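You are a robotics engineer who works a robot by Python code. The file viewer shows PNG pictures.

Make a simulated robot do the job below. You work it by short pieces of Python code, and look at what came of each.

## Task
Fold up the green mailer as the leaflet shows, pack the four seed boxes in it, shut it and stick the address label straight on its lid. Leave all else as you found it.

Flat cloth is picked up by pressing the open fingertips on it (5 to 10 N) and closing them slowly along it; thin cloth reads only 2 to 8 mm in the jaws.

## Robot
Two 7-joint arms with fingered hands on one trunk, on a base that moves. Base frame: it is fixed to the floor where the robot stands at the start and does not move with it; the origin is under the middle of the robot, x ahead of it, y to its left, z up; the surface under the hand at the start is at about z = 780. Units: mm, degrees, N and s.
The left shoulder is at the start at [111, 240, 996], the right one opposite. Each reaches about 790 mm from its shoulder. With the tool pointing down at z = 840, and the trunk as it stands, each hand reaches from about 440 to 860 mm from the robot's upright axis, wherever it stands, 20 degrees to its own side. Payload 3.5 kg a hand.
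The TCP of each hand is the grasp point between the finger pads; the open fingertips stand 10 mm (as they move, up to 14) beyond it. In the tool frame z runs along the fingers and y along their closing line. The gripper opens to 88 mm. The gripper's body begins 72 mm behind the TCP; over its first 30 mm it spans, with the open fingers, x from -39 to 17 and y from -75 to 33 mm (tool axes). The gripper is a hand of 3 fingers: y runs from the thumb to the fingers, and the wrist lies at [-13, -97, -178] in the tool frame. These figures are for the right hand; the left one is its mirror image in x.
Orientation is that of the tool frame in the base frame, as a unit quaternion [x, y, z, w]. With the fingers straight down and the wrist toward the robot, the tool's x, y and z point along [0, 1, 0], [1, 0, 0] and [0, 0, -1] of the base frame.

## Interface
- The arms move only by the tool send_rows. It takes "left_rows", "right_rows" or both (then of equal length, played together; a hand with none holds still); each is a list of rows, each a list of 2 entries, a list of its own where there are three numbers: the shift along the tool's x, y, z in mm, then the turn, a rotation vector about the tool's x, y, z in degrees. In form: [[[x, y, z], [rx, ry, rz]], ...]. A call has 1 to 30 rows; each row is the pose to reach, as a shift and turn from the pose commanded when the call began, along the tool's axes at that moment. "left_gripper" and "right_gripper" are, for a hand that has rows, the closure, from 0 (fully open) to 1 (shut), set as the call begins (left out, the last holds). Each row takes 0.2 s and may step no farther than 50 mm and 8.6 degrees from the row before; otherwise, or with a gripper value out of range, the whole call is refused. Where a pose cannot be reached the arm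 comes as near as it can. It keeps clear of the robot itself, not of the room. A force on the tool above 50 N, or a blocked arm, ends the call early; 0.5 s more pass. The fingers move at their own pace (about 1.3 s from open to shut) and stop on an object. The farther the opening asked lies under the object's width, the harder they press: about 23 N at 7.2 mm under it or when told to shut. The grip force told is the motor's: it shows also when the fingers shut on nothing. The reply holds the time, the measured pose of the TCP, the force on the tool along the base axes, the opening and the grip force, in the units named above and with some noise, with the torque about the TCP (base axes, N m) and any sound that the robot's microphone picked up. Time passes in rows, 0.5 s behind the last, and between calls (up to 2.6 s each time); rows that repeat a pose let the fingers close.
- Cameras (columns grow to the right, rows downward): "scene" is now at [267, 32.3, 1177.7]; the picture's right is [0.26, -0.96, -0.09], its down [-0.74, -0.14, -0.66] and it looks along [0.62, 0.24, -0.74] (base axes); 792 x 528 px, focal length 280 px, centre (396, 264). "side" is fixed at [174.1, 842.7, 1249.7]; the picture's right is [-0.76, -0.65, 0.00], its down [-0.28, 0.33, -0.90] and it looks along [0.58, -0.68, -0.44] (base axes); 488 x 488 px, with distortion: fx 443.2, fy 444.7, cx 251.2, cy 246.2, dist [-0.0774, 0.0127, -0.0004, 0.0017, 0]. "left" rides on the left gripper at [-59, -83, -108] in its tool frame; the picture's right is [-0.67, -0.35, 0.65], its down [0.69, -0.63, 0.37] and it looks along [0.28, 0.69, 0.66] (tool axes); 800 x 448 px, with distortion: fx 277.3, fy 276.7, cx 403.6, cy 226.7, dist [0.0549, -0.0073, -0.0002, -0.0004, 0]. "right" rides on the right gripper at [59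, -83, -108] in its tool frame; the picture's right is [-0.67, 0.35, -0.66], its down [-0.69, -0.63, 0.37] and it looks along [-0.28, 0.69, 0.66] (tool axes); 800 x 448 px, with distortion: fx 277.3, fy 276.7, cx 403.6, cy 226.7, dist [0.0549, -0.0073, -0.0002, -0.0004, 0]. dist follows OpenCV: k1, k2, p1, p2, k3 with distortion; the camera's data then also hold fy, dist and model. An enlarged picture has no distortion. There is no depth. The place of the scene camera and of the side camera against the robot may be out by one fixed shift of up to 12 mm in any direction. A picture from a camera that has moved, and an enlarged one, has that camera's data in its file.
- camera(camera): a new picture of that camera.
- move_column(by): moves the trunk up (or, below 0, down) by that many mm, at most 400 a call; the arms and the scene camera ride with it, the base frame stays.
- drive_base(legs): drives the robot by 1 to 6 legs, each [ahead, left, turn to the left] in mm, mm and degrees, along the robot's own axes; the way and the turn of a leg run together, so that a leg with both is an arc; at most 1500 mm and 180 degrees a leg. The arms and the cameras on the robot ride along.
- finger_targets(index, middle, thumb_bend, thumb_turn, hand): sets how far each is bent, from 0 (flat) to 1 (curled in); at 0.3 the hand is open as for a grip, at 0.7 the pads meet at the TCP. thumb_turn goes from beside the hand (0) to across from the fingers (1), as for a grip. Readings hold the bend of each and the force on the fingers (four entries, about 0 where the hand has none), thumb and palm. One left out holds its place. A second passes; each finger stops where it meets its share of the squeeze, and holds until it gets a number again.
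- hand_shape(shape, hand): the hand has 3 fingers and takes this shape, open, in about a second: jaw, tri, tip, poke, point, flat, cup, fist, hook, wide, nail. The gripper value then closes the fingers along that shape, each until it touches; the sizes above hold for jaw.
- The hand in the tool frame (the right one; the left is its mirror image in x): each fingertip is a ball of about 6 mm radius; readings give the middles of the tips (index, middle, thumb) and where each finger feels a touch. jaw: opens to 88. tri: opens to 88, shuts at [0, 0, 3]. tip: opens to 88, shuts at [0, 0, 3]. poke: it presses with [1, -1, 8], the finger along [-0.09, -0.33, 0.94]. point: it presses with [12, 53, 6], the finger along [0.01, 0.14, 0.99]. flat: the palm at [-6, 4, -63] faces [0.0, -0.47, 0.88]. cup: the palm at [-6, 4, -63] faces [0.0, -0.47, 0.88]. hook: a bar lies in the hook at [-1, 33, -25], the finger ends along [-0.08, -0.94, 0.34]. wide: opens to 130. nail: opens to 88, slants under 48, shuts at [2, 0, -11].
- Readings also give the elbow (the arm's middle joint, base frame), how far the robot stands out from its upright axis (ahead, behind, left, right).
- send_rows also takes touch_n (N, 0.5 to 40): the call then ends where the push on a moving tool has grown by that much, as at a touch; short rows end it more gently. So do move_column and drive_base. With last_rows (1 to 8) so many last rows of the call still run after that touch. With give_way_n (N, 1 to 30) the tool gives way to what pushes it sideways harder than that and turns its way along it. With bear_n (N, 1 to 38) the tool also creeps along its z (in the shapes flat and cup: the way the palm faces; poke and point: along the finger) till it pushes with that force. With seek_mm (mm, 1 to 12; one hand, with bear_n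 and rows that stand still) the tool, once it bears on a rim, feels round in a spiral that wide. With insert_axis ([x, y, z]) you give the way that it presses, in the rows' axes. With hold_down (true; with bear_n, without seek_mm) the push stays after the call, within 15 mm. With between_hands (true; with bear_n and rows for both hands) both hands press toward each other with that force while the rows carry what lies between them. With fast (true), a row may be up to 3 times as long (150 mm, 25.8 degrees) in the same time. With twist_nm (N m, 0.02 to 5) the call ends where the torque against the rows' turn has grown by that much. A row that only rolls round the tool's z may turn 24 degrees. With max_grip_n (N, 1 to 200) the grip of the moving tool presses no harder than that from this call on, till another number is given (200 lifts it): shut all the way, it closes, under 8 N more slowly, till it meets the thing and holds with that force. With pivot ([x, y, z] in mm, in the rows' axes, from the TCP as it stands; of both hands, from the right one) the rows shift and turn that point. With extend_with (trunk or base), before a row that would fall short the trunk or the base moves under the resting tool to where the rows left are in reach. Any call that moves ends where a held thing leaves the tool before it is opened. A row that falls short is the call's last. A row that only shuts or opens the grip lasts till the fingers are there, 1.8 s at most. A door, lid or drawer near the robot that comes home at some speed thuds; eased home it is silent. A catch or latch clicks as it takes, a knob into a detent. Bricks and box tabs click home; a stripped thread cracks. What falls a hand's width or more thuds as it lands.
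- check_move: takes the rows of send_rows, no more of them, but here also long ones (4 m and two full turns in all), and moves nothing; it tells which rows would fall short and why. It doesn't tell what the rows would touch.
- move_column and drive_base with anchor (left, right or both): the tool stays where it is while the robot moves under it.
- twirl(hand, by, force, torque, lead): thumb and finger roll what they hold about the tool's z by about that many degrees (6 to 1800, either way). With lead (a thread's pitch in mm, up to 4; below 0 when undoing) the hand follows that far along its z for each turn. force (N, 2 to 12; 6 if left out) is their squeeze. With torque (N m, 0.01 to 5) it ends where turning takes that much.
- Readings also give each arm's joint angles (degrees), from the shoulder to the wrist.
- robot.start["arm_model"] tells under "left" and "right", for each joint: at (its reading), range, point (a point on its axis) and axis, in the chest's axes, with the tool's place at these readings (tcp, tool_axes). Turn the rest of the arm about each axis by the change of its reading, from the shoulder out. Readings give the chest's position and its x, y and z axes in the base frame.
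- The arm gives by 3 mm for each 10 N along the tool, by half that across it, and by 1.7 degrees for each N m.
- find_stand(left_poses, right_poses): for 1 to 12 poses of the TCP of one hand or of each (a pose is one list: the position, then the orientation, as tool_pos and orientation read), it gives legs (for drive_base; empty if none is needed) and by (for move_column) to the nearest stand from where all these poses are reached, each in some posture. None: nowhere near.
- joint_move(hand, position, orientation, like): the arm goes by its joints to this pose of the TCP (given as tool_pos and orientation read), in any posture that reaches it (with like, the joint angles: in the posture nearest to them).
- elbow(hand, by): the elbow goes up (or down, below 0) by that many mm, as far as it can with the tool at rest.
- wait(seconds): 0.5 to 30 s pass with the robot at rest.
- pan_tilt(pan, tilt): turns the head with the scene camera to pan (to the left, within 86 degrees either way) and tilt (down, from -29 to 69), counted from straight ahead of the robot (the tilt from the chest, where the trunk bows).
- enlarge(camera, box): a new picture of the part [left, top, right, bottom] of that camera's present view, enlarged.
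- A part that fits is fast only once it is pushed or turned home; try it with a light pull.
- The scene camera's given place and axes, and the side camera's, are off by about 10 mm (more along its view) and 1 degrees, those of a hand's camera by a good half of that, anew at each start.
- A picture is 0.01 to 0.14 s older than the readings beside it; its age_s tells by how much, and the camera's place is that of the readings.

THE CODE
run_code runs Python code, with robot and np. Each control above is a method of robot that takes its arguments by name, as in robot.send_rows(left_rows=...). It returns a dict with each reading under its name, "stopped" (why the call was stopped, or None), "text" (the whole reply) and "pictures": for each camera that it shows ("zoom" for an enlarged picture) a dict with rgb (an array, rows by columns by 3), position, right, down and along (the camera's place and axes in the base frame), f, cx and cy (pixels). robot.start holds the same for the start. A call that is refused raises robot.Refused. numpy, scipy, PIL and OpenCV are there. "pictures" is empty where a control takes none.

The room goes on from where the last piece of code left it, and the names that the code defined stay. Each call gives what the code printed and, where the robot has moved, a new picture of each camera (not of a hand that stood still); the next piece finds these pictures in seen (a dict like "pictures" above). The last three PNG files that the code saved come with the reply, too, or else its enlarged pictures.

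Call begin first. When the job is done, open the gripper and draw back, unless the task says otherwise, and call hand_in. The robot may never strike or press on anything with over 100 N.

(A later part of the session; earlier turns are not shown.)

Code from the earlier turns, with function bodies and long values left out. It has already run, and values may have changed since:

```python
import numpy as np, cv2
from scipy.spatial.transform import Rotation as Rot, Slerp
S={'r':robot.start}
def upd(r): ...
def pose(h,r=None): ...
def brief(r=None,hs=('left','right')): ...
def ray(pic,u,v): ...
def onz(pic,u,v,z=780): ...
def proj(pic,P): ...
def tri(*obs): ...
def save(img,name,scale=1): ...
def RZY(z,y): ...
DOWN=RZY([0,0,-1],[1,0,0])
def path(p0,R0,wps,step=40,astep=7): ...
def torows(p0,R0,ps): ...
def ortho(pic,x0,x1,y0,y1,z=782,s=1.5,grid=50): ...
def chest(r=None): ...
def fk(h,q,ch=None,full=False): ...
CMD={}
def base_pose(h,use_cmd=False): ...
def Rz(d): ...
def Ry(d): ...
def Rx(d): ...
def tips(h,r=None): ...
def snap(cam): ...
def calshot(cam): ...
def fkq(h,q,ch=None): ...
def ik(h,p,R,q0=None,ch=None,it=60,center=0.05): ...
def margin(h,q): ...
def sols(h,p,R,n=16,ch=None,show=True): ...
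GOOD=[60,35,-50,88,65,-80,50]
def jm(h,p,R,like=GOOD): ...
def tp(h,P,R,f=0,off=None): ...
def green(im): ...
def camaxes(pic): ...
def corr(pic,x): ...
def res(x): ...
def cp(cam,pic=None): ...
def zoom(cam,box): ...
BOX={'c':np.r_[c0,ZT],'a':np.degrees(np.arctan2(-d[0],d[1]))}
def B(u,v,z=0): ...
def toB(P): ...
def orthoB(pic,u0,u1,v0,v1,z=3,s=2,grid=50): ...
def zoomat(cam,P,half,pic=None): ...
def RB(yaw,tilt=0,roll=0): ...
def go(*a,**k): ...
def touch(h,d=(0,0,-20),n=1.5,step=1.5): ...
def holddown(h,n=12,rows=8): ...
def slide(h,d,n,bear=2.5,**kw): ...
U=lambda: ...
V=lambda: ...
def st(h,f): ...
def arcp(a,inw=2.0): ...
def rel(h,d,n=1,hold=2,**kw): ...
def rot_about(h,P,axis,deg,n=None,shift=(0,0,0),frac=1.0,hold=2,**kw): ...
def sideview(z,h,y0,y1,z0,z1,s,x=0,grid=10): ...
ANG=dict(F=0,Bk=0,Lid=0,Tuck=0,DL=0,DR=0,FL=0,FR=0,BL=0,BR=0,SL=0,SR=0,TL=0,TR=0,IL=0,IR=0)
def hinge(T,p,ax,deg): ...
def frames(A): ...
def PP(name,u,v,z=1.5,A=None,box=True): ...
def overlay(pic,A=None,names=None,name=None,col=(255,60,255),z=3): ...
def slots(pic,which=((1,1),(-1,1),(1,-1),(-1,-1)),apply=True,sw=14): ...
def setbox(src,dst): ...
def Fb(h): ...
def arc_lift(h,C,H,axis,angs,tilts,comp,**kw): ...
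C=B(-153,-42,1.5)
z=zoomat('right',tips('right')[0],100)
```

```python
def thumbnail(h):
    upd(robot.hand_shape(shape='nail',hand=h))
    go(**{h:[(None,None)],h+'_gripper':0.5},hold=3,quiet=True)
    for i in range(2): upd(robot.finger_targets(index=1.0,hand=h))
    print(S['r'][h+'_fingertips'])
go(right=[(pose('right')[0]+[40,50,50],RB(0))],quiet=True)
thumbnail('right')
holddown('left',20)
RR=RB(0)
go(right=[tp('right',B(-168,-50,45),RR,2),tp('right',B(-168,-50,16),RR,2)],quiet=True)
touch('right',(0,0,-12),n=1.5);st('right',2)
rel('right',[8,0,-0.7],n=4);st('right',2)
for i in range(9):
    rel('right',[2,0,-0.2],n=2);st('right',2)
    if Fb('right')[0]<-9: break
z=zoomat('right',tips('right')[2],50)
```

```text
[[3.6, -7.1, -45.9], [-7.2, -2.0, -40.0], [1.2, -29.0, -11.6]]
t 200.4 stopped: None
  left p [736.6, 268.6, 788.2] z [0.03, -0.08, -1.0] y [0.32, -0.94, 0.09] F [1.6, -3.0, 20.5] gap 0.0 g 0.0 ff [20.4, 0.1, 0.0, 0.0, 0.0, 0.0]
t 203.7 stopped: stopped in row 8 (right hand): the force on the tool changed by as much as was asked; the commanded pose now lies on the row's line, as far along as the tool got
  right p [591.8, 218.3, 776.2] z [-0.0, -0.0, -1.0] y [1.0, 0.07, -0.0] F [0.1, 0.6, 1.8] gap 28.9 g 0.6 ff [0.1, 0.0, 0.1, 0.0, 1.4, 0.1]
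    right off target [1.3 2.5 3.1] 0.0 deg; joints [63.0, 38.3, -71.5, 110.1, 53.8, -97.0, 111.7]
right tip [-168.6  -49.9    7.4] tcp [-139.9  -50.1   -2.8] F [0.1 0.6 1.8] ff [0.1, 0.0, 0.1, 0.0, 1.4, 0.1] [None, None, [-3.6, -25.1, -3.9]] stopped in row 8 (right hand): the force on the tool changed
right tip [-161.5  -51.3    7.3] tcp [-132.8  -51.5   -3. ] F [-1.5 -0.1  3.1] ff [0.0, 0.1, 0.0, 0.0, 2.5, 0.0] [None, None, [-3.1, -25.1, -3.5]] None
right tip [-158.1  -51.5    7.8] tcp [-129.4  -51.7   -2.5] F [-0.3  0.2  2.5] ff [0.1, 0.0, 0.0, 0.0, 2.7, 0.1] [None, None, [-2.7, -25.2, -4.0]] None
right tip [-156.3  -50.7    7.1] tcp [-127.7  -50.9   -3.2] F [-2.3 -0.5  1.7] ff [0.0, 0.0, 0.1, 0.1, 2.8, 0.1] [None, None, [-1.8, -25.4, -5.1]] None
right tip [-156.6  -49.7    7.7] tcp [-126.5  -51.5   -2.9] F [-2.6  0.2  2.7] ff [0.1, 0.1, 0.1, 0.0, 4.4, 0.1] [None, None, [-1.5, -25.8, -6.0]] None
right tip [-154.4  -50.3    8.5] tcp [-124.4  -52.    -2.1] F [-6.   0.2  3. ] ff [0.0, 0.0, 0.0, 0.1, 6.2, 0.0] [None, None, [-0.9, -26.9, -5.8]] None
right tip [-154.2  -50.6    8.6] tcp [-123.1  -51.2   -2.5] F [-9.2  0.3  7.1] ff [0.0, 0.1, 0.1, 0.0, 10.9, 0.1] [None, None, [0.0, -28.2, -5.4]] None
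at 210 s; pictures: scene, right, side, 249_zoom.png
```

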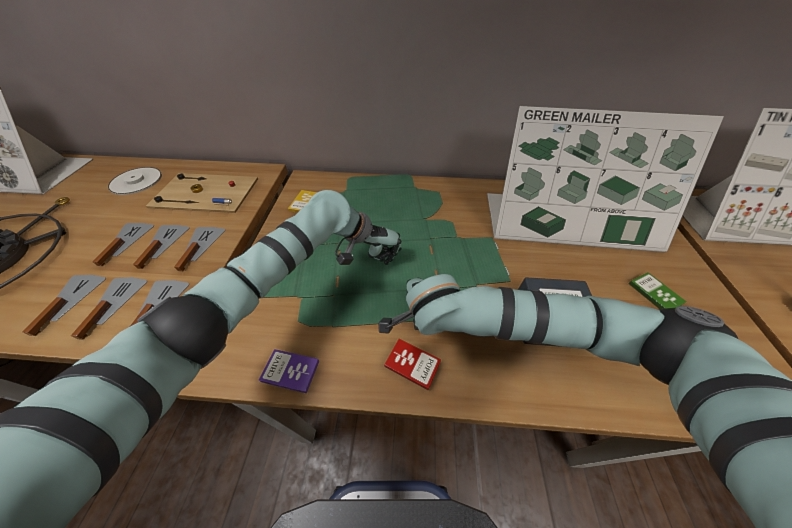

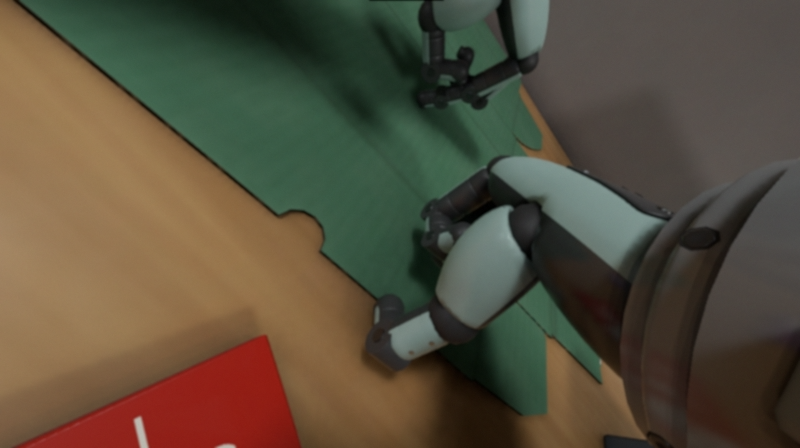

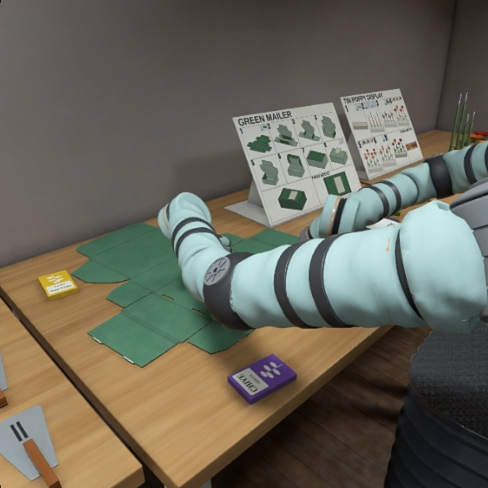

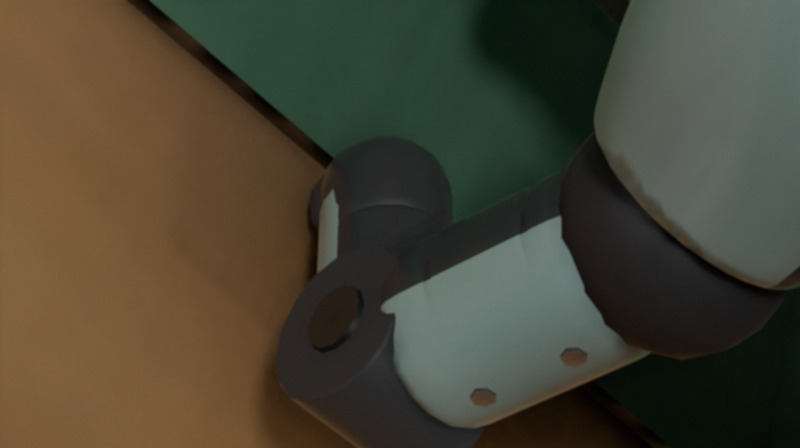

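```python
for i in range(16):
    t=toB(tips('right')[2]);hgt=max(0,t[2]-8.5);th=np.arcsin(min(1,hgt/76.5))
    F=Fb('right');Fn=-F[0]*np.cos(th)+F[2]*np.sin(th)
    c=np.clip((10-Fn)*0.5,-1,1.5) if i>1 else 0.3
    d=3 if i<4 else 5
    th2=th+d/76.5/2
    rel('right',[d*np.sin(th2)+c*np.cos(th2),0,d*np.cos(th2)-c*np.sin(th2)],n=2,hold=1);print(round(np.degrees(th)),end=' ');st('right',2)
    if S['r']['right_finger forces'][4]<0.4: break
z=zoomat('right',tips('right')[2],100)
```

```text
0 right tip [-155.9  -50.2    9.4] tcp [-123.8  -50.8   -0.4] F [-6.2 -0.8  1.3] ff [0.0, 0.0, 0.0, 0.1, 7.6, 0.1] [None, None, [-0.7, -29.1, -4.3]] None
1 right tip [-155.8  -51.    10.3] tcp [-123.7  -51.8    0.1] F [-6.8 -1.4 -0.2] ff [0.0, 0.0, 0.1, 0.1, 7.2, 0.1] [None, None, [-0.6, -28.5, -3.3]] None
1 right tip [-155.8  -51.9   15.1] tcp [-123.7  -52.7    4.9] F [-7.2 -0.4 -1.4] ff [0.0, 0.0, 0.0, 0.0, 7.4, 0.0] [None, None, [-1.5, -30.0, -2.4]] None
5 right tip [-152.   -50.9   15.3] tcp [-119.8  -52.4    5.4] F [-9.8 -1.4 -0.5] ff [0.0, 0.0, 0.1, 0.1, 10.2, 0.0] [None, None, [-1.7, -30.5, -2.2]] None
5 right tip [-152.3  -51.    20.9] tcp [-120.1  -52.5   11.1] F [-10.5  -1.   -0.8] ff [0.0, 0.0, 0.1, 0.0, 10.0, 0.1] [None, None, [-1.8, -31.4, -2.3]] None
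9 right tip [-151.5  -51.5   25.4] tcp [-118.6  -51.2   16. ] F [-9.6 -2.  -1. ] ff [0.0, 0.1, 0.1, 0.1, 9.1, 0.1] [None, None, [-3.0, -31.3, -1.5]] None
13 right tip [-150.6  -51.    29.4] tcp [-117.5  -51.3   20.4] F [-11.3  -1.1  -0.4] ff [0.0, 0.1, 0.0, 0.0, 9.4, 0.1] [None, None, [-3.3, -30.8, -1.8]] None
16 right tip [-141.6  -50.6   37.5] tcp [-112.6  -50.4   26.2] F [0.4 1.  0.1] ff [0.1, 0.0, 0.0, 0.0, 0.0, 0.0] None None
at 217 s; pictures: scene, right, side, 260_zoom.png
```

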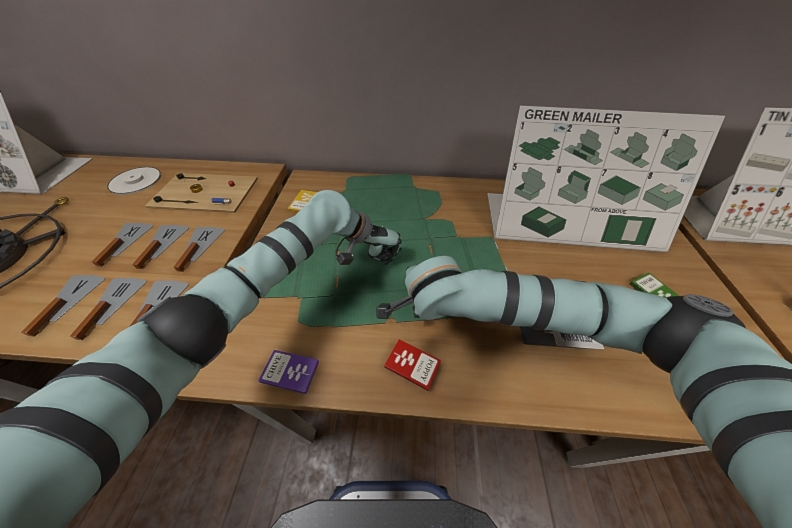

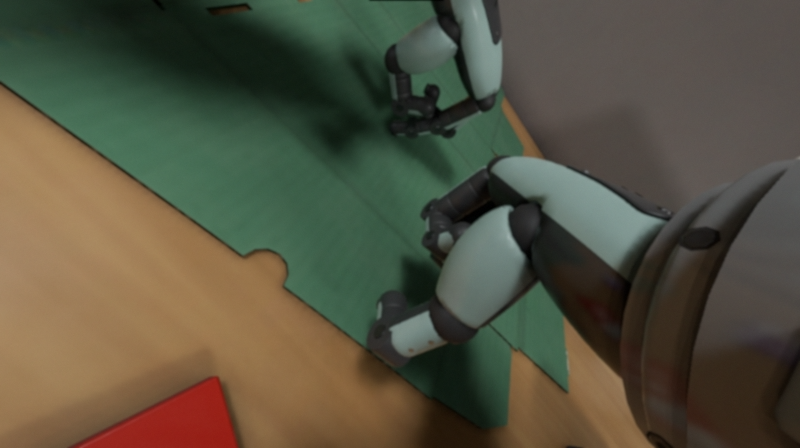

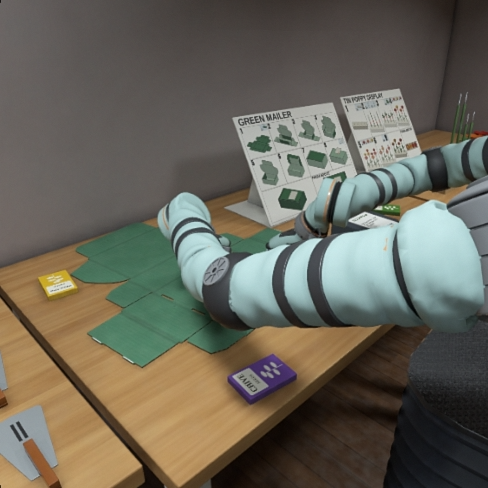

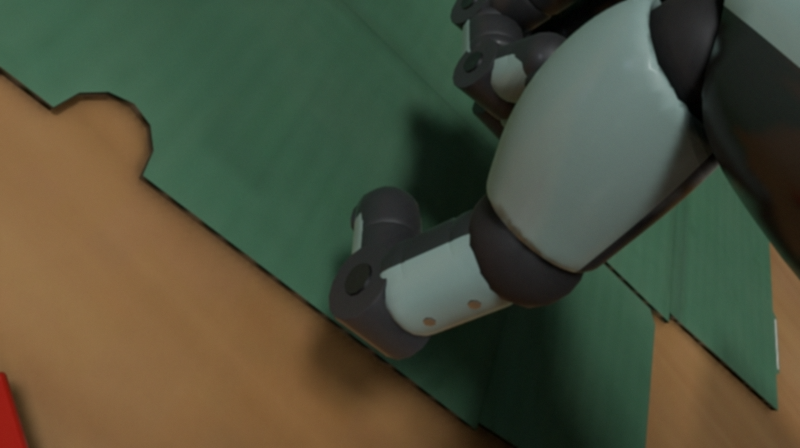

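```python
go(right=[(B(-120,-150,110),RB(20))],quiet=True)
z=zoom('scene',[290,240,450,347]);slots(z)
overlay(z,name='o1.png',names=['floor','F','FL','FR'])
z2=zoomat('side',B(-140,140,0),40);overlay(z2,name='o2.png',names=['floor','F','FL','FR'])
z3=zoomat('right',B(-153,0,0),60);overlay(z3,name='o3.png',names=['floor','F','FL','FR'])
```

```text
(1, 1) 0.4 [-1.3  0.3]; (-1, 1) 0.97 [0.3 0.3]; (1, -1) 0.97 [1.7 0.7]; (-1, -1) 0.97 [1.3 0.3]; 
box [728.5 279.3 779. ] 4.58 moved [0.9 0.5 0. ] 0.29
at 218 s; pictures: scene, right, side, o1.png, o2.png, o3.png
```

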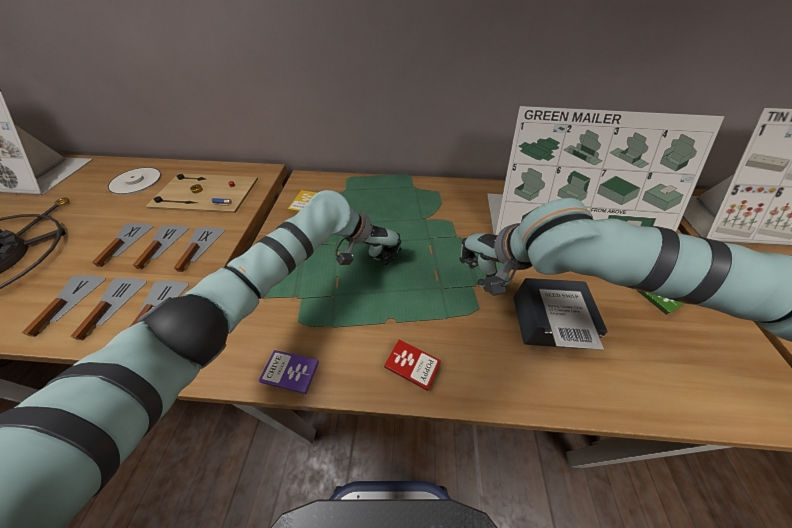

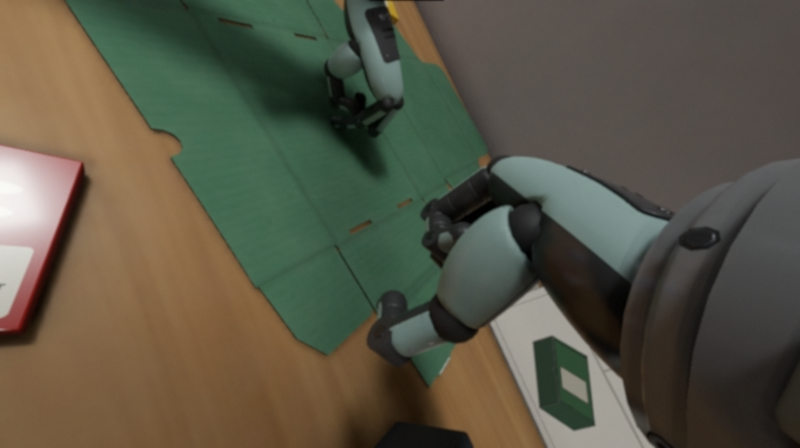

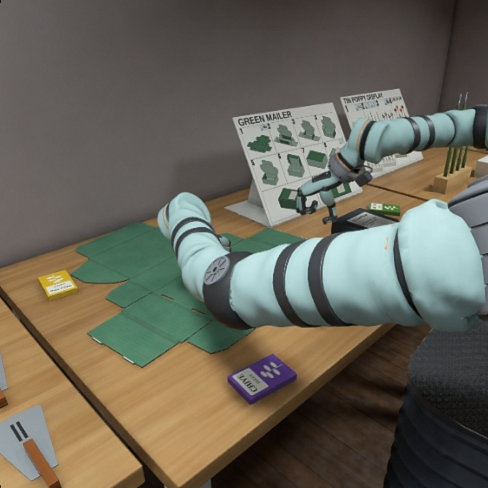

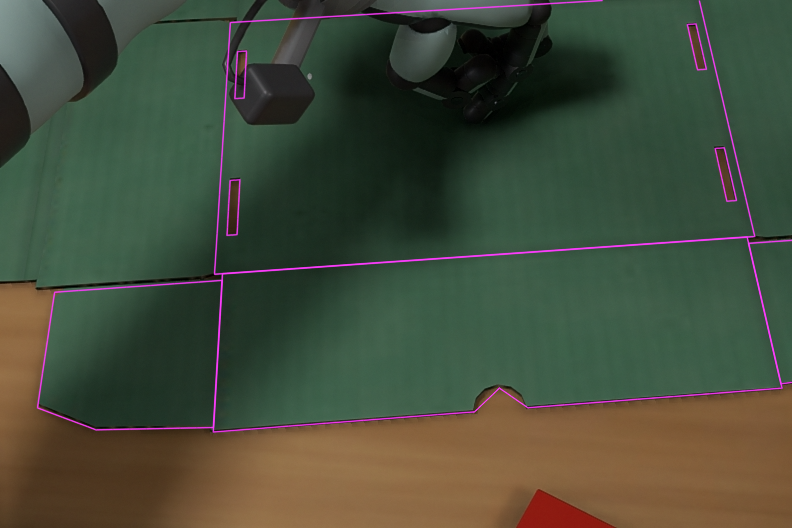

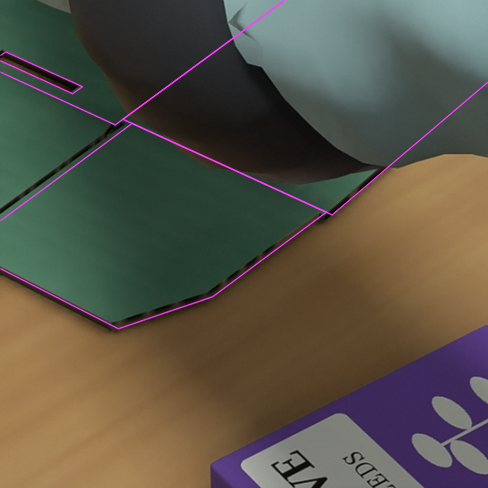

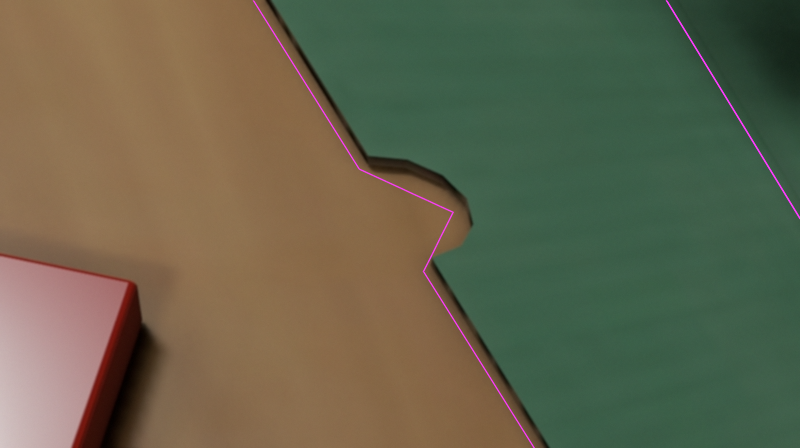

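```python
holddown('left',27)
RR=RB(0,7)
go(right=[tp('right',B(-166,-45,45),RR,2),tp('right',B(-166,-45,15),RR,2)],quiet=True)
touch('right',(0,0,-12),n=1.5);st('right',2)
rel('right',[8,0,-1],n=4);st('right',2)
for i in range(9):
    rel('right',[2.5,0,0],n=2,hold=1);st('right',2)
    if Fb('right')[0]<-10: break
for i in range(22):
    t=toB(tips('right')[2]);hgt=max(0,t[2]-8.5);th=np.arcsin(min(1,hgt/76.5))
    F=Fb('right');Fn=-F[0]*np.cos(th)+F[2]*np.sin(th);Ft=-F[0]*np.sin(th)-F[2]*np.cos(th)
    c=np.clip((15-Fn)*0.6,-1.5,2.0)
    d=3 if i<3 else 6
    th2=th+d/76.5/2
    print(round(np.degrees(th)),'Fn %.1f Ft %.1f'%(Fn,Ft),end=' -> ')
    if th>np.radians(55): break
    rel('right',[d*np.sin(th2)+c*np.cos(th2),0,d*np.cos(th2)-c*np.sin(th2)],n=2,hold=0);st('right',2)
    if S['r']['right_finger forces'][4]<0.4: break
z=zoomat('right',tips('right')[2],100)
```

```text
t 219.9 stopped: None
  left p [735.7, 270.9, 787.4] z [0.03, -0.08, -1.0] y [0.32, -0.94, 0.09] F [0.5, -4.5, 26.5] gap 0.0 g 0.1 ff [25.7, 0.0, 0.0, 0.0, 0.0, 0.0]
t 223.2 stopped: stopped in row 7 (right hand): the force on the tool changed by as much as was asked; the commanded pose now lies on the row's line, as far along as the tool got
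  right p [595.9, 224.6, 778.9] z [0.13, 0.01, -0.99] y [0.99, 0.08, 0.13] F [-0.1, -0.5, 0.0] gap 28.9 g 0.1 ff [0.0, 0.0, 0.0, 0.1, 0.1, 0.0]
    right off target [-0.2 -1.2  5.3] 0.0 deg; joints [60.5, 37.2, -71.9, 112.0, 43.7, -97.6, 113.7]
right tip [-166.8  -44.4    7.3] tcp [-136.5  -43.9   -0.1] F [-0.1 -0.5  0. ] ff [0.0, 0.0, 0.0, 0.1, 0.1, 0.0] None stopped in row 7 (right hand): the force on the tool changed
right tip [-157.8  -43.5    6.6] tcp [-127.6  -43.    -0.9] F [-0.2  0.8  2.2] ff [0.0, 0.0, 0.0, 0.0, 2.5, 0.0] [None, None, [-1.8, -24.4, -3.5]] None
right tip [-156.4  -43.9    6.9] tcp [-125.9  -45.1    0.2] F [-1.4  1.   2.4] ff [0.1, 0.0, 0.0, 0.0, 2.9, 0.1] [None, None, [-1.1, -25.0, -6.1]] None
right tip [-156.1  -45.3    7.9] tcp [-124.5  -44.8    1. ] F [-6.  -1.3  5.3] ff [0.0, 0.0, 0.0, 0.0, 8.6, 0.1] [None, None, [-2.5, -27.6, -5.8]] None
right tip [-155.9  -44.3    8. ] tcp [-123.7  -43.9    0.1] F [-10.   -0.7   5.8] ff [0.1, 0.1, 0.0, 0.0, 12.8, 0.0] [None, None, [-1.9, -27.5, -5.6]] None
right tip [-155.7  -42.8    5.6] tcp [-121.1  -43.2    0.7] F [-13.4  -1.1   7.1] ff [0.1, 0.0, 0.0, 0.1, 17.8, 0.1] [None, None, [-0.6, -30.1, -3.8]] None
0 Fn 13.4 Ft -7.1 -> right tip [-154.8  -42.9    9.5] tcp [-119.6  -44.     3.6] F [-14.8  -0.7   2.5] ff [0.0, 0.0, 0.1, 0.0, 15.7, 0.1] [None, None, [0.0, -31.1, -4.7]] None
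1 Fn 14.8 Ft -2.3 -> right tip [-155.9  -43.    10.2] tcp [-120.6  -44.1    4.4] F [-11.1   0.2   0.6] ff [0.0, 0.0, 0.0, 0.0, 12.8, 0.0] [None, None, [-0.6, -31.7, -2.6]] None
1 Fn 11.1 Ft -0.4 -> right tip [-155.6  -44.6   12.6] tcp [-119.1  -44.5    8.1] F [-15.6  -1.3  -0.1] ff [0.0, 0.1, 0.1, 0.1, 15.9, 0.0] [None, None, [-0.9, -33.1, -2.0]] None
3 Fn 15.5 Ft 0.9 -> right tip [-155.4  -44.9   18.3] tcp [-118.8  -44.8   13.8] F [-15.   -1.3  -0.8] ff [0.0, 0.1, 0.0, 0.1, 14.8, 0.0] [None, None, [-1.3, -32.8, -2.8]] None
7 Fn 14.7 Ft 2.7 -> right tip [-154.4  -43.8   23.6] tcp [-117.9  -43.8   19.1] F [-13.2  -1.7  -0.4] ff [0.0, 0.0, 0.0, 0.1, 13.2, 0.0] [None, None, [-2.2, -32.9, -1.7]] None
11 Fn 12.8 Ft 3.0 -> right tip [-152.8  -44.2   30. ] tcp [-116.3  -44.1   25.5] F [-14.9  -1.2   1.5] ff [0.0, 0.1, 0.0, 0.0, 15.9, 0.1] [None, None, [-2.0, -33.1, -1.9]] None
16 Fn 14.8 Ft 2.8 -> right tip [-150.9  -44.2   35.3] tcp [-114.4  -44.2   30.7] F [-16.1  -0.3   1.7] ff [0.1, 0.0, 0.0, 0.0, 15.4, 0.0] [None, None, [-1.7, -34.2, -0.6]] None
21 Fn 15.7 Ft 4.0 -> right tip [-146.9  -45.3   42.2] tcp [-110.3  -45.2   37.6] F [-15.   -0.7   2.4] ff [0.0, 0.0, 0.0, 0.0, 14.0, 0.0] [None, None, [-2.8, -34.3, -0.6]] None
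26 Fn 14.5 Ft 4.5 -> right tip [-145.   -44.4   46.6] tcp [-108.5  -44.4   42. ] F [-13.9  -0.5   2.1] ff [0.0, 0.0, 0.0, 0.0, 13.9, 0.0] [None, None, [-2.2, -34.3, -1.0]] None
30 Fn 13.1 Ft 5.1 -> right tip [-139.4  -44.7   54.4] tcp [-102.9  -44.6   49.7] F [-16.   -2.    5.9] ff [0.0, 0.0, 0.0, 0.1, 16.4, 0.0] [None, None, [-2.3, -33.6, -2.0]] None
37 Fn 16.4 Ft 4.9 -> right tip [-136.7  -43.2   58.5] tcp [-101.2  -44.5   52.8] F [-14.6   0.4   7.8] ff [0.0, 0.1, 0.0, 0.1, 15.6, 0.0] [None, None, [-2.3, -33.0, -1.9]] None
41 Fn 16.2 Ft 3.6 -> right tip [-131.3  -43.1   65.5] tcp [-97.1 -43.9  59.6] F [-12.4  -1.5   7.5] ff [0.1, 0.0, 0.0, 0.1, 14.4, 0.0] [None, None, [-2.1, -30.3, -1.9]] None
48 Fn 13.8 Ft 4.2 -> right tip [-126.9  -43.6   70. ] tcp [-92.6 -44.2  63.2] F [-11.6   0.2   7.9] ff [0.1, 0.0, 0.0, 0.0, 13.4, 0.0] [None, None, [-1.6, -30.2, -3.2]] None
54 Fn 13.3 Ft 4.7 -> right tip [-119.2  -44.    74.2] tcp [-86.1 -45.   67.3] F [-11.4  -1.   13. ] ff [0.0, 0.0, 0.0, 0.0, 16.9, 0.0] [None, None, [-2.2, -29.3, -3.2]] None
59 Fn 17.0 Ft 3.1 ->
at 239 s; pictures: scene, right, side, 292_zoom.png
```

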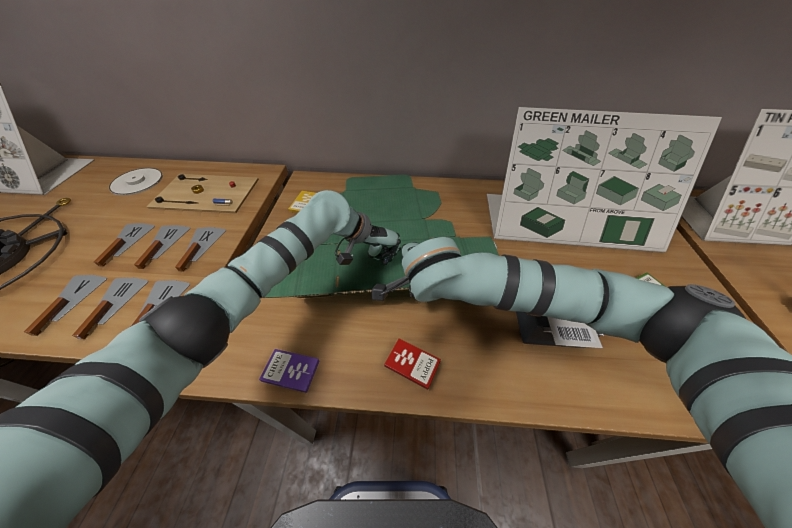

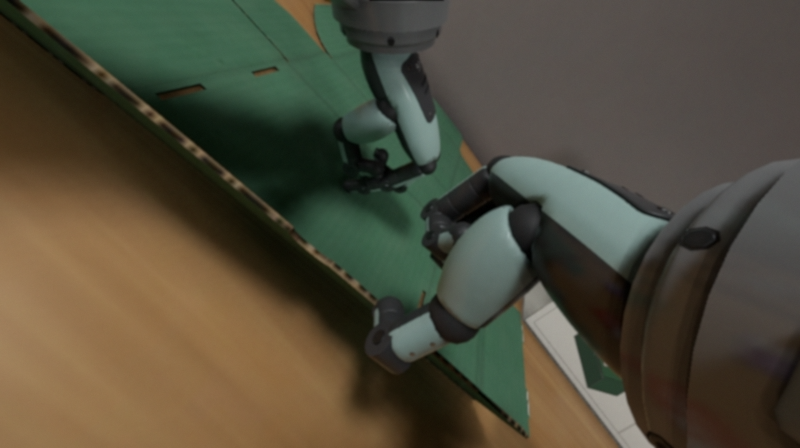

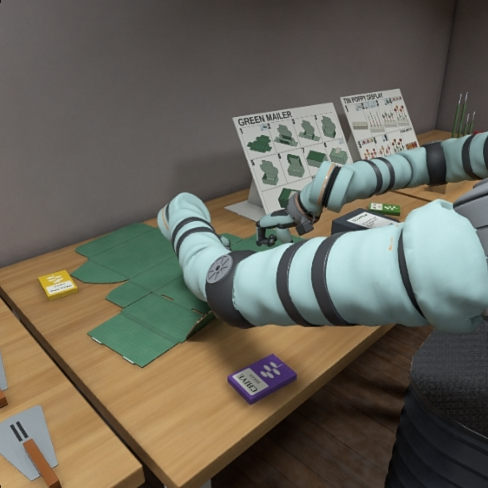

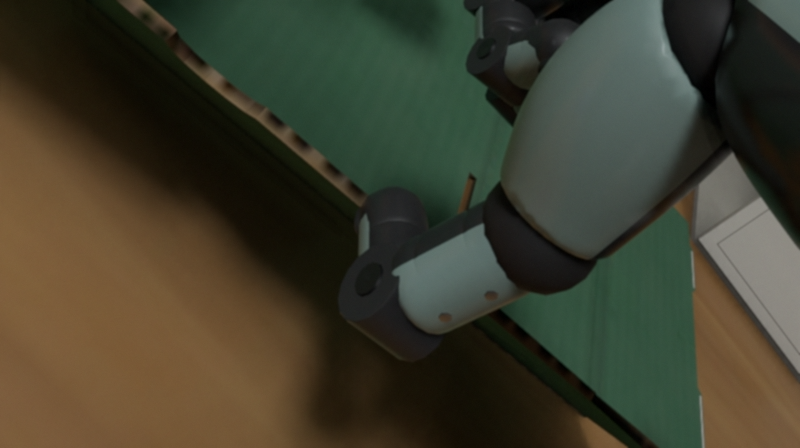

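```python
rel('right',[-16,0,-6],n=4,hold=0);st('right',2)
rel('right',[-25,0,-2],n=4,hold=0);st('right',2)
rel('right',[-20,0,5],n=2,hold=0);st('right',2)
holddown('left',18,rows=5)
z=zoom('scene',[270,220,470,353]);slots(z)
z2=zoomat('side',B(-120,150,20),45)
zr=cp('right',snap('right'))
def multi(pic,key,vals,names,name,A=None):
    q=dict(pic);cols=[(255,60,60),(255,255,0),(0,255,255),(255,60,255),(255,255,255)]
    for v,c in zip(vals,cols):
        q['rgb']=overlay(q,{**(A or {}),**{k:v for k in ([key] if isinstance(key,str) else key)}},names=names,col=c)
    save(q['rgb'],name)
multi(z,'F',[20,30,40],['F','FL'],'o1.png');multi(z2,'F',[20,30,40],['F','FL'],'o2.png')
```

```text
right tip [-130.8  -44.5   65.3] tcp [-98.8 -44.8  58.4] F [-5.5  0.1  2.5] ff [0.0, 0.0, 0.0, 0.0, 6.0, 0.1] [None, None, [-2.6, -26.2, -3.6]] None
right tip [-154.1  -44.9   61.9] tcp [-123.9  -45.2   54.5] F [-0.2  0.3 -0.9] ff [0.0, 0.1, 0.0, 0.0, 0.1, 0.1] None None
right tip [-173.2  -43.    66.1] tcp [-143.   -43.3   58.7] F [ 0.5 -0.9  0.1] ff [0.0, 0.0, 0.0, 0.0, 0.0, 0.0] None None
t 244.4 stopped: None
  left p [737.1, 271.3, 788.1] z [0.03, -0.08, -1.0] y [0.32, -0.94, 0.09] F [0.8, -1.5, 18.7] gap 0.0 g 0.1 ff [18.7, 0.0, 0.0, 0.1, 0.0, 0.0]
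(1, 1) 0.41 [-0.7  0. ]; (-1, 1) 0.97 [0.3 0. ]; (1, -1) 0.97 [0.7 0.3]; (-1, -1) 0.7 [1.3 0.3]; 
box [729.1 279.6 779. ] 4.74 moved [0.7 0.3 0. ] 0.16
at 244 s; pictures: scene, right, side, o1.png, o2.png
```

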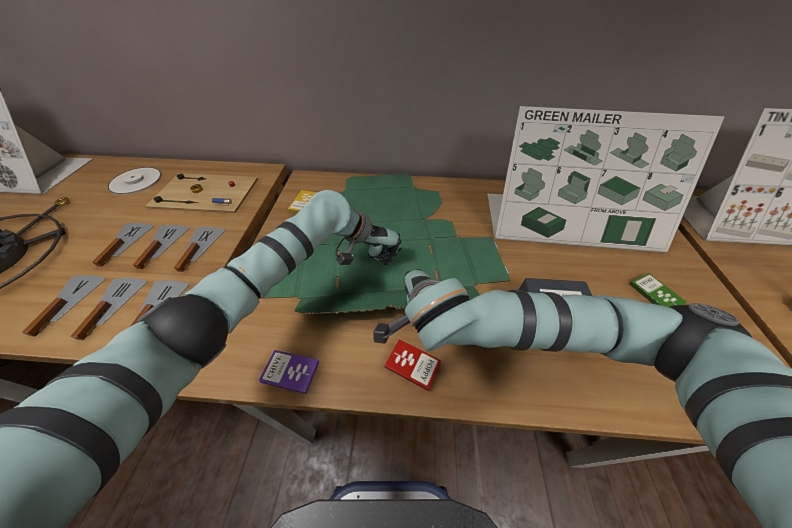

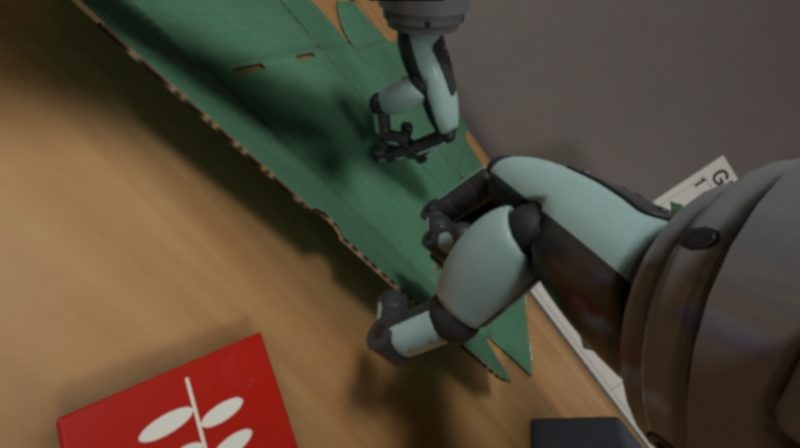

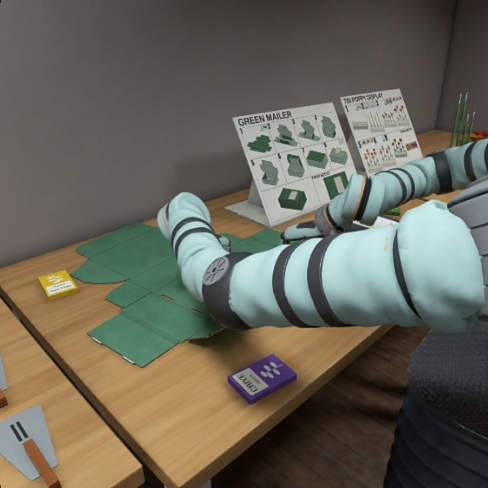

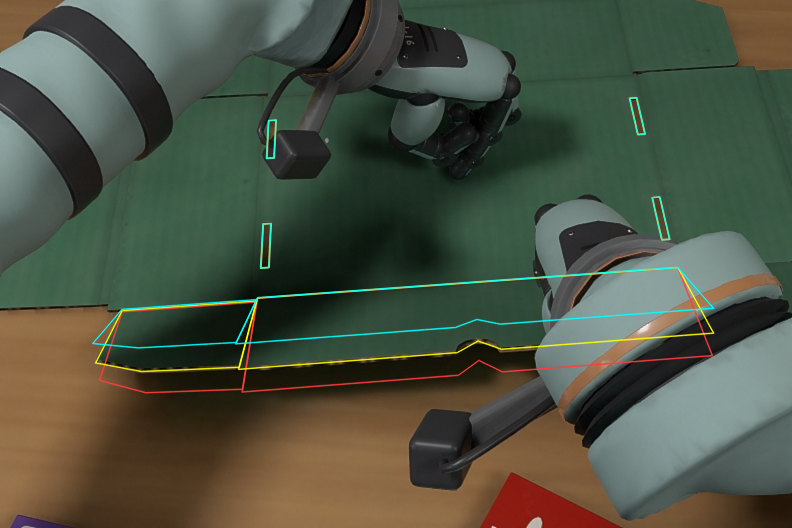

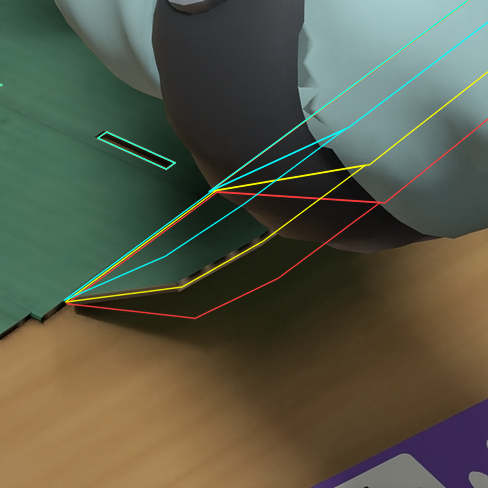

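```python
ANG['F']=30
go(left=[(pose('left')[0]+[0,0,40],None),([650,500,950],Rz(-45)*DOWN)],right=[(pose('right')[0]+[0,0,60],None),([640,80,950],Rz(45)*DOWN)],quiet=True)
upd(robot.hand_shape(shape='flat',hand='left'));upd(robot.hand_shape(shape='poke',hand='right'));r=upd(robot.wait(seconds=1))
print(r['left_fingertips'],r['left_bend'],r['right_fingertips'])
def chk(h,P,R,dx=0,f=0,q0=None,lab=''):
    c,A=chest();q,e,pts=ik(h,*tp(h,P,R,f),q0=q0 if q0 is not None else GOOD,ch=(c+[dx,0,0],A))
    p=tp(h,P,R,f)[0];cam=p+R.apply([59 if h=='right' else -59,-83,-108])
    print(lab,np.round(q),'err',round(e),'mg',round(margin(h,q)),'elb',np.round(pts[3]),'wr',np.round(pts[5]),'cam',np.round(cam));return q
for dx in (95,):
    q=None
    for a,yaw in ((0,-45),(0,-60),(15,-60),(45,-75),(90,-90),(120,-90),(135,-90)):
        P=B(*PP('Lid',235,112,-8,{**ANG,'Bk':a}));P[2]=max(P[2],820)
        q=chk('left',P,RB(yaw,15),dx,q0=q,lab=(a,yaw))
    chk('right',B(-125,-60,12),RB(60,5),dx);chk('right',B(-40,-70,10),RB(60,10),dx)
```

```text
[[-10.3, 78.3, -17.2], [10.5, 88.4, -15.3], [-34.2, 47.2, -39.7]] [0.01, 0.0, 0.7, 0.0] [[1.8, -0.4, 1.7], [-8.6, -3.5, -39.3], [5.3, -3.2, -34.2]]
(0, -45) [ 58.  32. -30.  49.  93. -48. -29.] err 0 mg 47 elb [527. 612. 969.] wr [808. 564. 930.] cam [786. 489. 866.]
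(0, -60) [ 68.  23.  -5.  23.  94. -71. -57.] err 20 mg 21 elb [ 559.  561. 1000.] wr [837. 587. 932.] cam [812. 530. 866.]
(15, -60) [ 68.  20.  12.  23.  80. -75. -57.] err 14 mg 21 elb [559. 555. 998.] wr [837. 591. 933.] cam [809. 530. 866.]
(45, -75) [  75.   20.   39.   23.   65. -101.  -56.] err 12 mg 21 elb [ 573.  553. 1032.] wr [852. 615. 997.] cam [808. 560. 932.]
(90, -90) [  59.   30.   -0.   59.  119. -119.  -30.] err 0 mg 45 elb [533. 611. 977.] wr [ 811.  610. 1049.] cam [742. 573. 985.]
(120, -90) [  43.   41.  -11.   87.  125. -103.  -25.] err 0 mg 39 elb [467. 677. 945.] wr [ 731.  604. 1032.] cam [662. 566. 968.]
(135, -90) [ 37.  44. -13.  95. 123. -96. -28.] err 0 mg 41 elb [436. 697. 934.] wr [ 697.  601. 1009.] cam [628. 563. 945.]
 [ 43.  49. -52. 121.  70. -62.  21.] err 0 mg 23 elb [ 447. -155.  952.] wr [575. 102. 962.] cam [519. 151. 893.]
 [ 49.  46. -50. 102.  81. -52.   1.] err 0 mg 42 elb [ 472. -136.  960.] wr [654.  86. 949.] cam [600. 140. 883.]
at 251 s; pictures: scene, right, left, side
```

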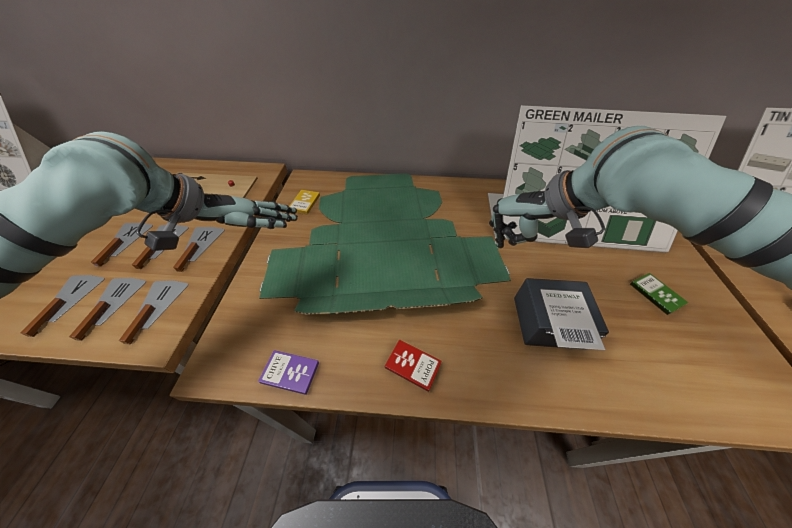

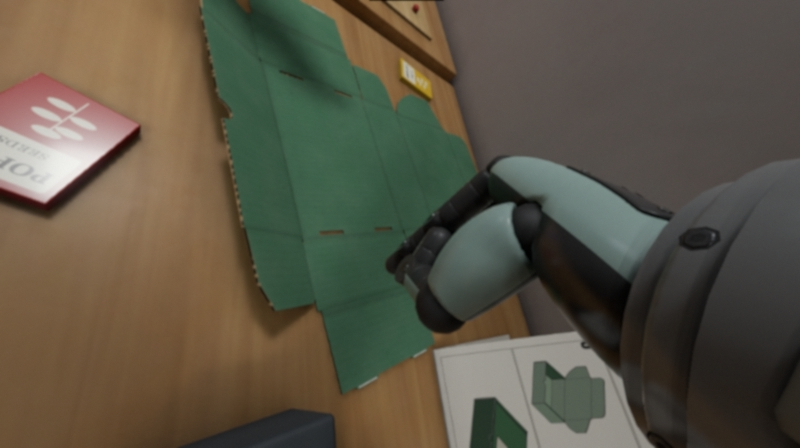

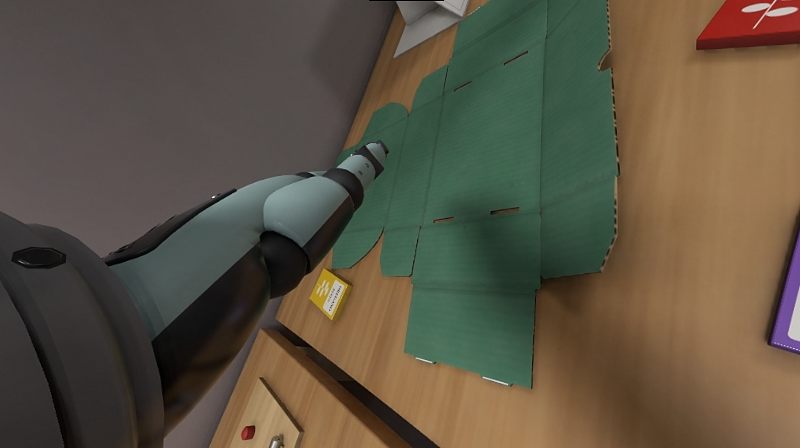

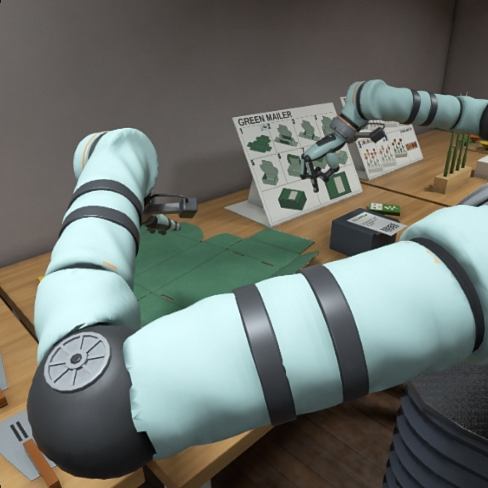

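```python
go(left=[([580,520,950],Rz(-45)*DOWN)],right=[([580,100,950],Rz(50)*DOWN)],quiet=True)
r=upd(robot.drive_base(legs=[[90,0,0]]));print(r['stopped'],r['robot x, y, heading'],r['chest position'])
r=upd(robot.pan_tilt(pan=0,tilt=45))
z=zoom('scene',[260,180,530,360]);slots(z)
RR=RB(55,5)
go(right=[tp('right',B(10,-10,60),RR),tp('right',B(10,-10,16),RR)],quiet=True)
touch('right');st('right',0)
slide('right',U()*0.1,2,bear=7);st('right',0)
slide('right',np.array([-35,8,0]),10,bear=7);st('right',0)
rel('right',[0,0,50],n=2,hold=0)
z=zoom('scene',[260,180,530,360]);overlay(z,name='o1.png')
```

```text
None [203.9, 273.9, -0.3] [229.0, 275.6, 1118.6]
(1, 1) 0.98 [ 0.3 -0.7]; (-1, 1) 0.97 [ 0.  -0.3]; (1, -1) 0.97 [0. 0.]; (-1, -1) 0.98 [-0.3  0.3]; 
box [729.2 279.4 779. ] 4.64 moved [ 0.  -0.2  0. ] -0.1
t 258.7 stopped: stopped in row 7 (right hand): the force on the tool changed by as much as was asked; the commanded pose now lies on the row's line, as far along as the tool got
  right p [743.9, 270.0, 791.3] z [0.04, 0.08, -1.0] y [0.5, 0.86, 0.09] F [-0.5, 0.2, 0.0] gap 0.0 g 0.1 ff [0.1, 0.1, 0.1, 0.1, 0.0, 0.0]
    right off target [ 1.9  0.7 11.7] 0.2 deg; joints [61.5, 34.7, -56.6, 88.6, 76.9, -56.9, 13.7]
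right tip [ 12.2 -10.2  10.6] tcp [ 13.9 -10.6  12.3] F [-0.5  0.2  0. ] ff [0.1, 0.1, 0.1, 0.1, 0.0, 0.0] None stopped in row 7 (right hand): the force on the tool changed
right tip [13.  -9.  10.1] tcp [ 14.3 -10.5  12.1] F [-0.5  0.2  9. ] ff [8.3, 0.1, 0.0, 0.0, 0.0, 0.0] [[3.9, 1.4, 9.3], None, None] None
right tip [-24.   -0.1  10.8] tcp [-22.   -0.8  12.8] F [ 3.1 -1.1  9.7] ff [10.0, 0.0, 0.1, 0.1, 0.0, 0.0] [[4.6, 1.8, 8.3], None, None] None
at 264 s; pictures: scene, right, left, side, o1.png
```

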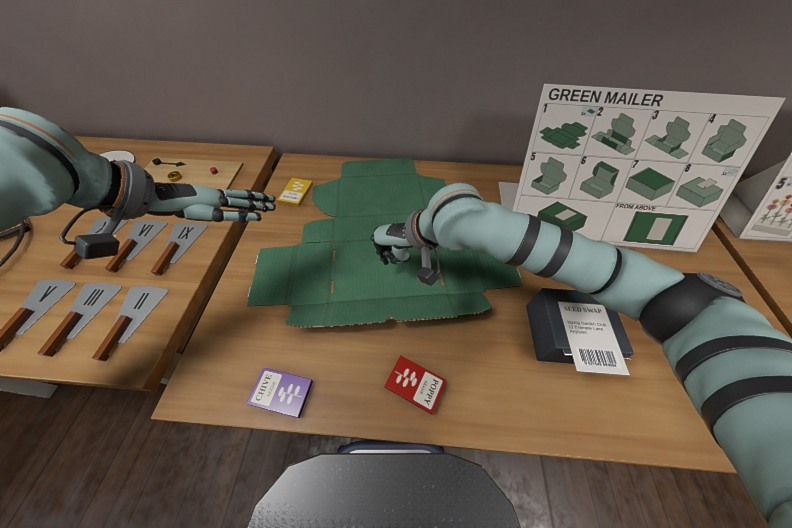

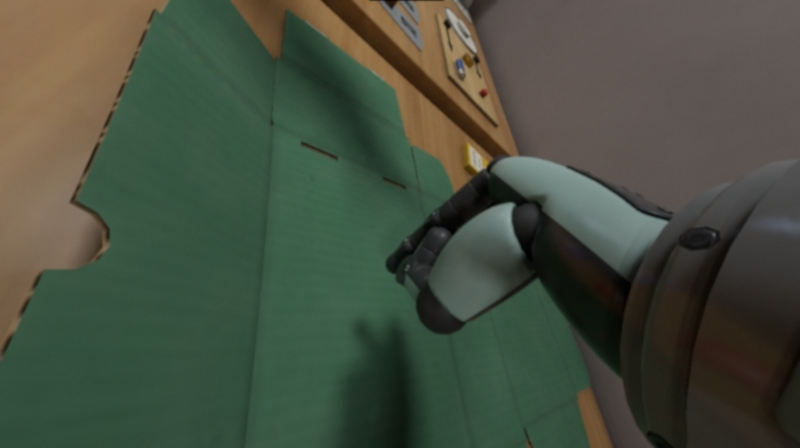

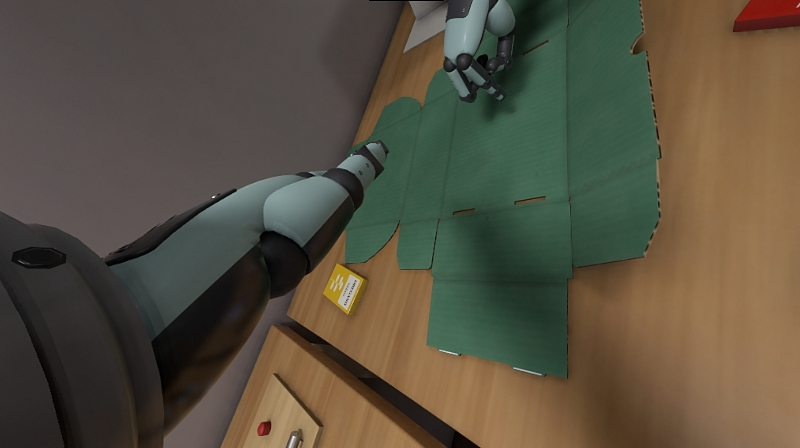

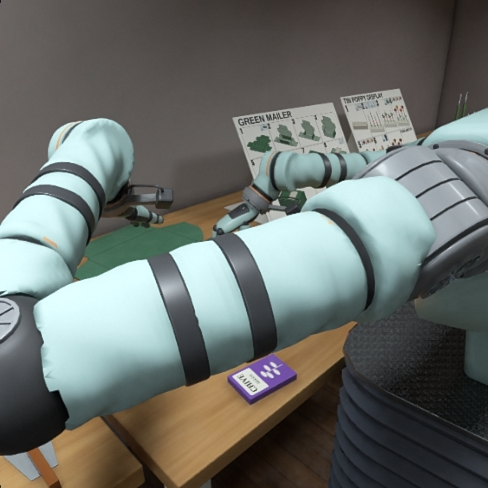

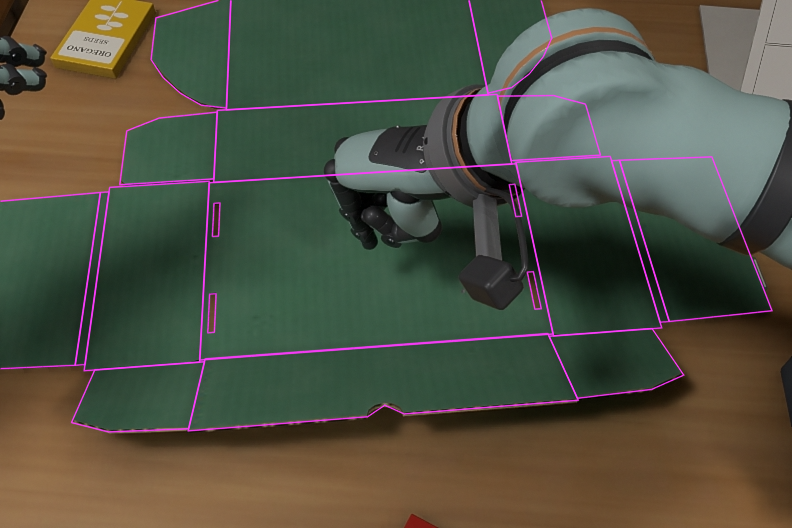

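```python
go(right=[tp('right',B(-70,0,50),RR),tp('right',B(-80,0,20),RR),tp('right',B(-94-38,5,20),RR,5)],quiet=True);st('right',0)
rel('right',[12,0,35],n=2,hold=0)
BOX['c']=B(-35,4,0)
z=zoom('scene',[260,200,530,380]);slots(z,sw=18);overlay(z,name='o1.png')
```

```text
Traceback (most recent call last):
  File "code42", line 2, in <module>
    go(right=[tp('right',B(-70,0,50),RR),tp('right',B(-80,0,20),RR),tp('right',B(-94-38,5,20),RR,5)],quiet=True);st('right',0)
                                                                    ~~^^^^^^^^^^^^^^^^^^^^^^^^^^^^^
  File "code16", line 6, in tp
    t=np.array(S['r'][h+'_fingertips'][f]) if off is None else np.array(off)
               ~~~~~~~~~~~~~~~~~~~~~~~^^^
IndexError: list index out of range
at 264 s; pictures: none, as the robot has not moved
```

```python
go(right=[tp('right',B(-70,0,50),RR),tp('right',B(-80,0,20),RR),tp('right',B(-94-38,5,20),RR)+(5,)],quiet=True);st('right',0)
rel('right',[12,0,35],n=2,hold=0)
BOX['c']=B(-35,4,0)
z=zoom('scene',[260,200,530,380]);slots(z,sw=18);overlay(z,name='o1.png')
```

```text
right tip [-132.6    6.3   20.3] tcp [-131.7    4.4   22.9] F [1.6 0.1 1.3] ff [1.8, 0.0, 0.0, 0.0, 0.0, 0.1] [[3.8, 2.3, 8.6], None, None] None
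(1, 1) 0.97 [ 2. -3.]; (-1, 1) 0.97 [ 1.7 -3. ]; (1, -1) 0.64 [ 3.  -2.3]; (-1, -1) 0.37 [-2.  2.]; 
box [696.6 277.9 779. ] 4.92 moved [ 2.4 -2.8  0. ] 0.29
at 268 s; pictures: scene, right, side, o1.png
```

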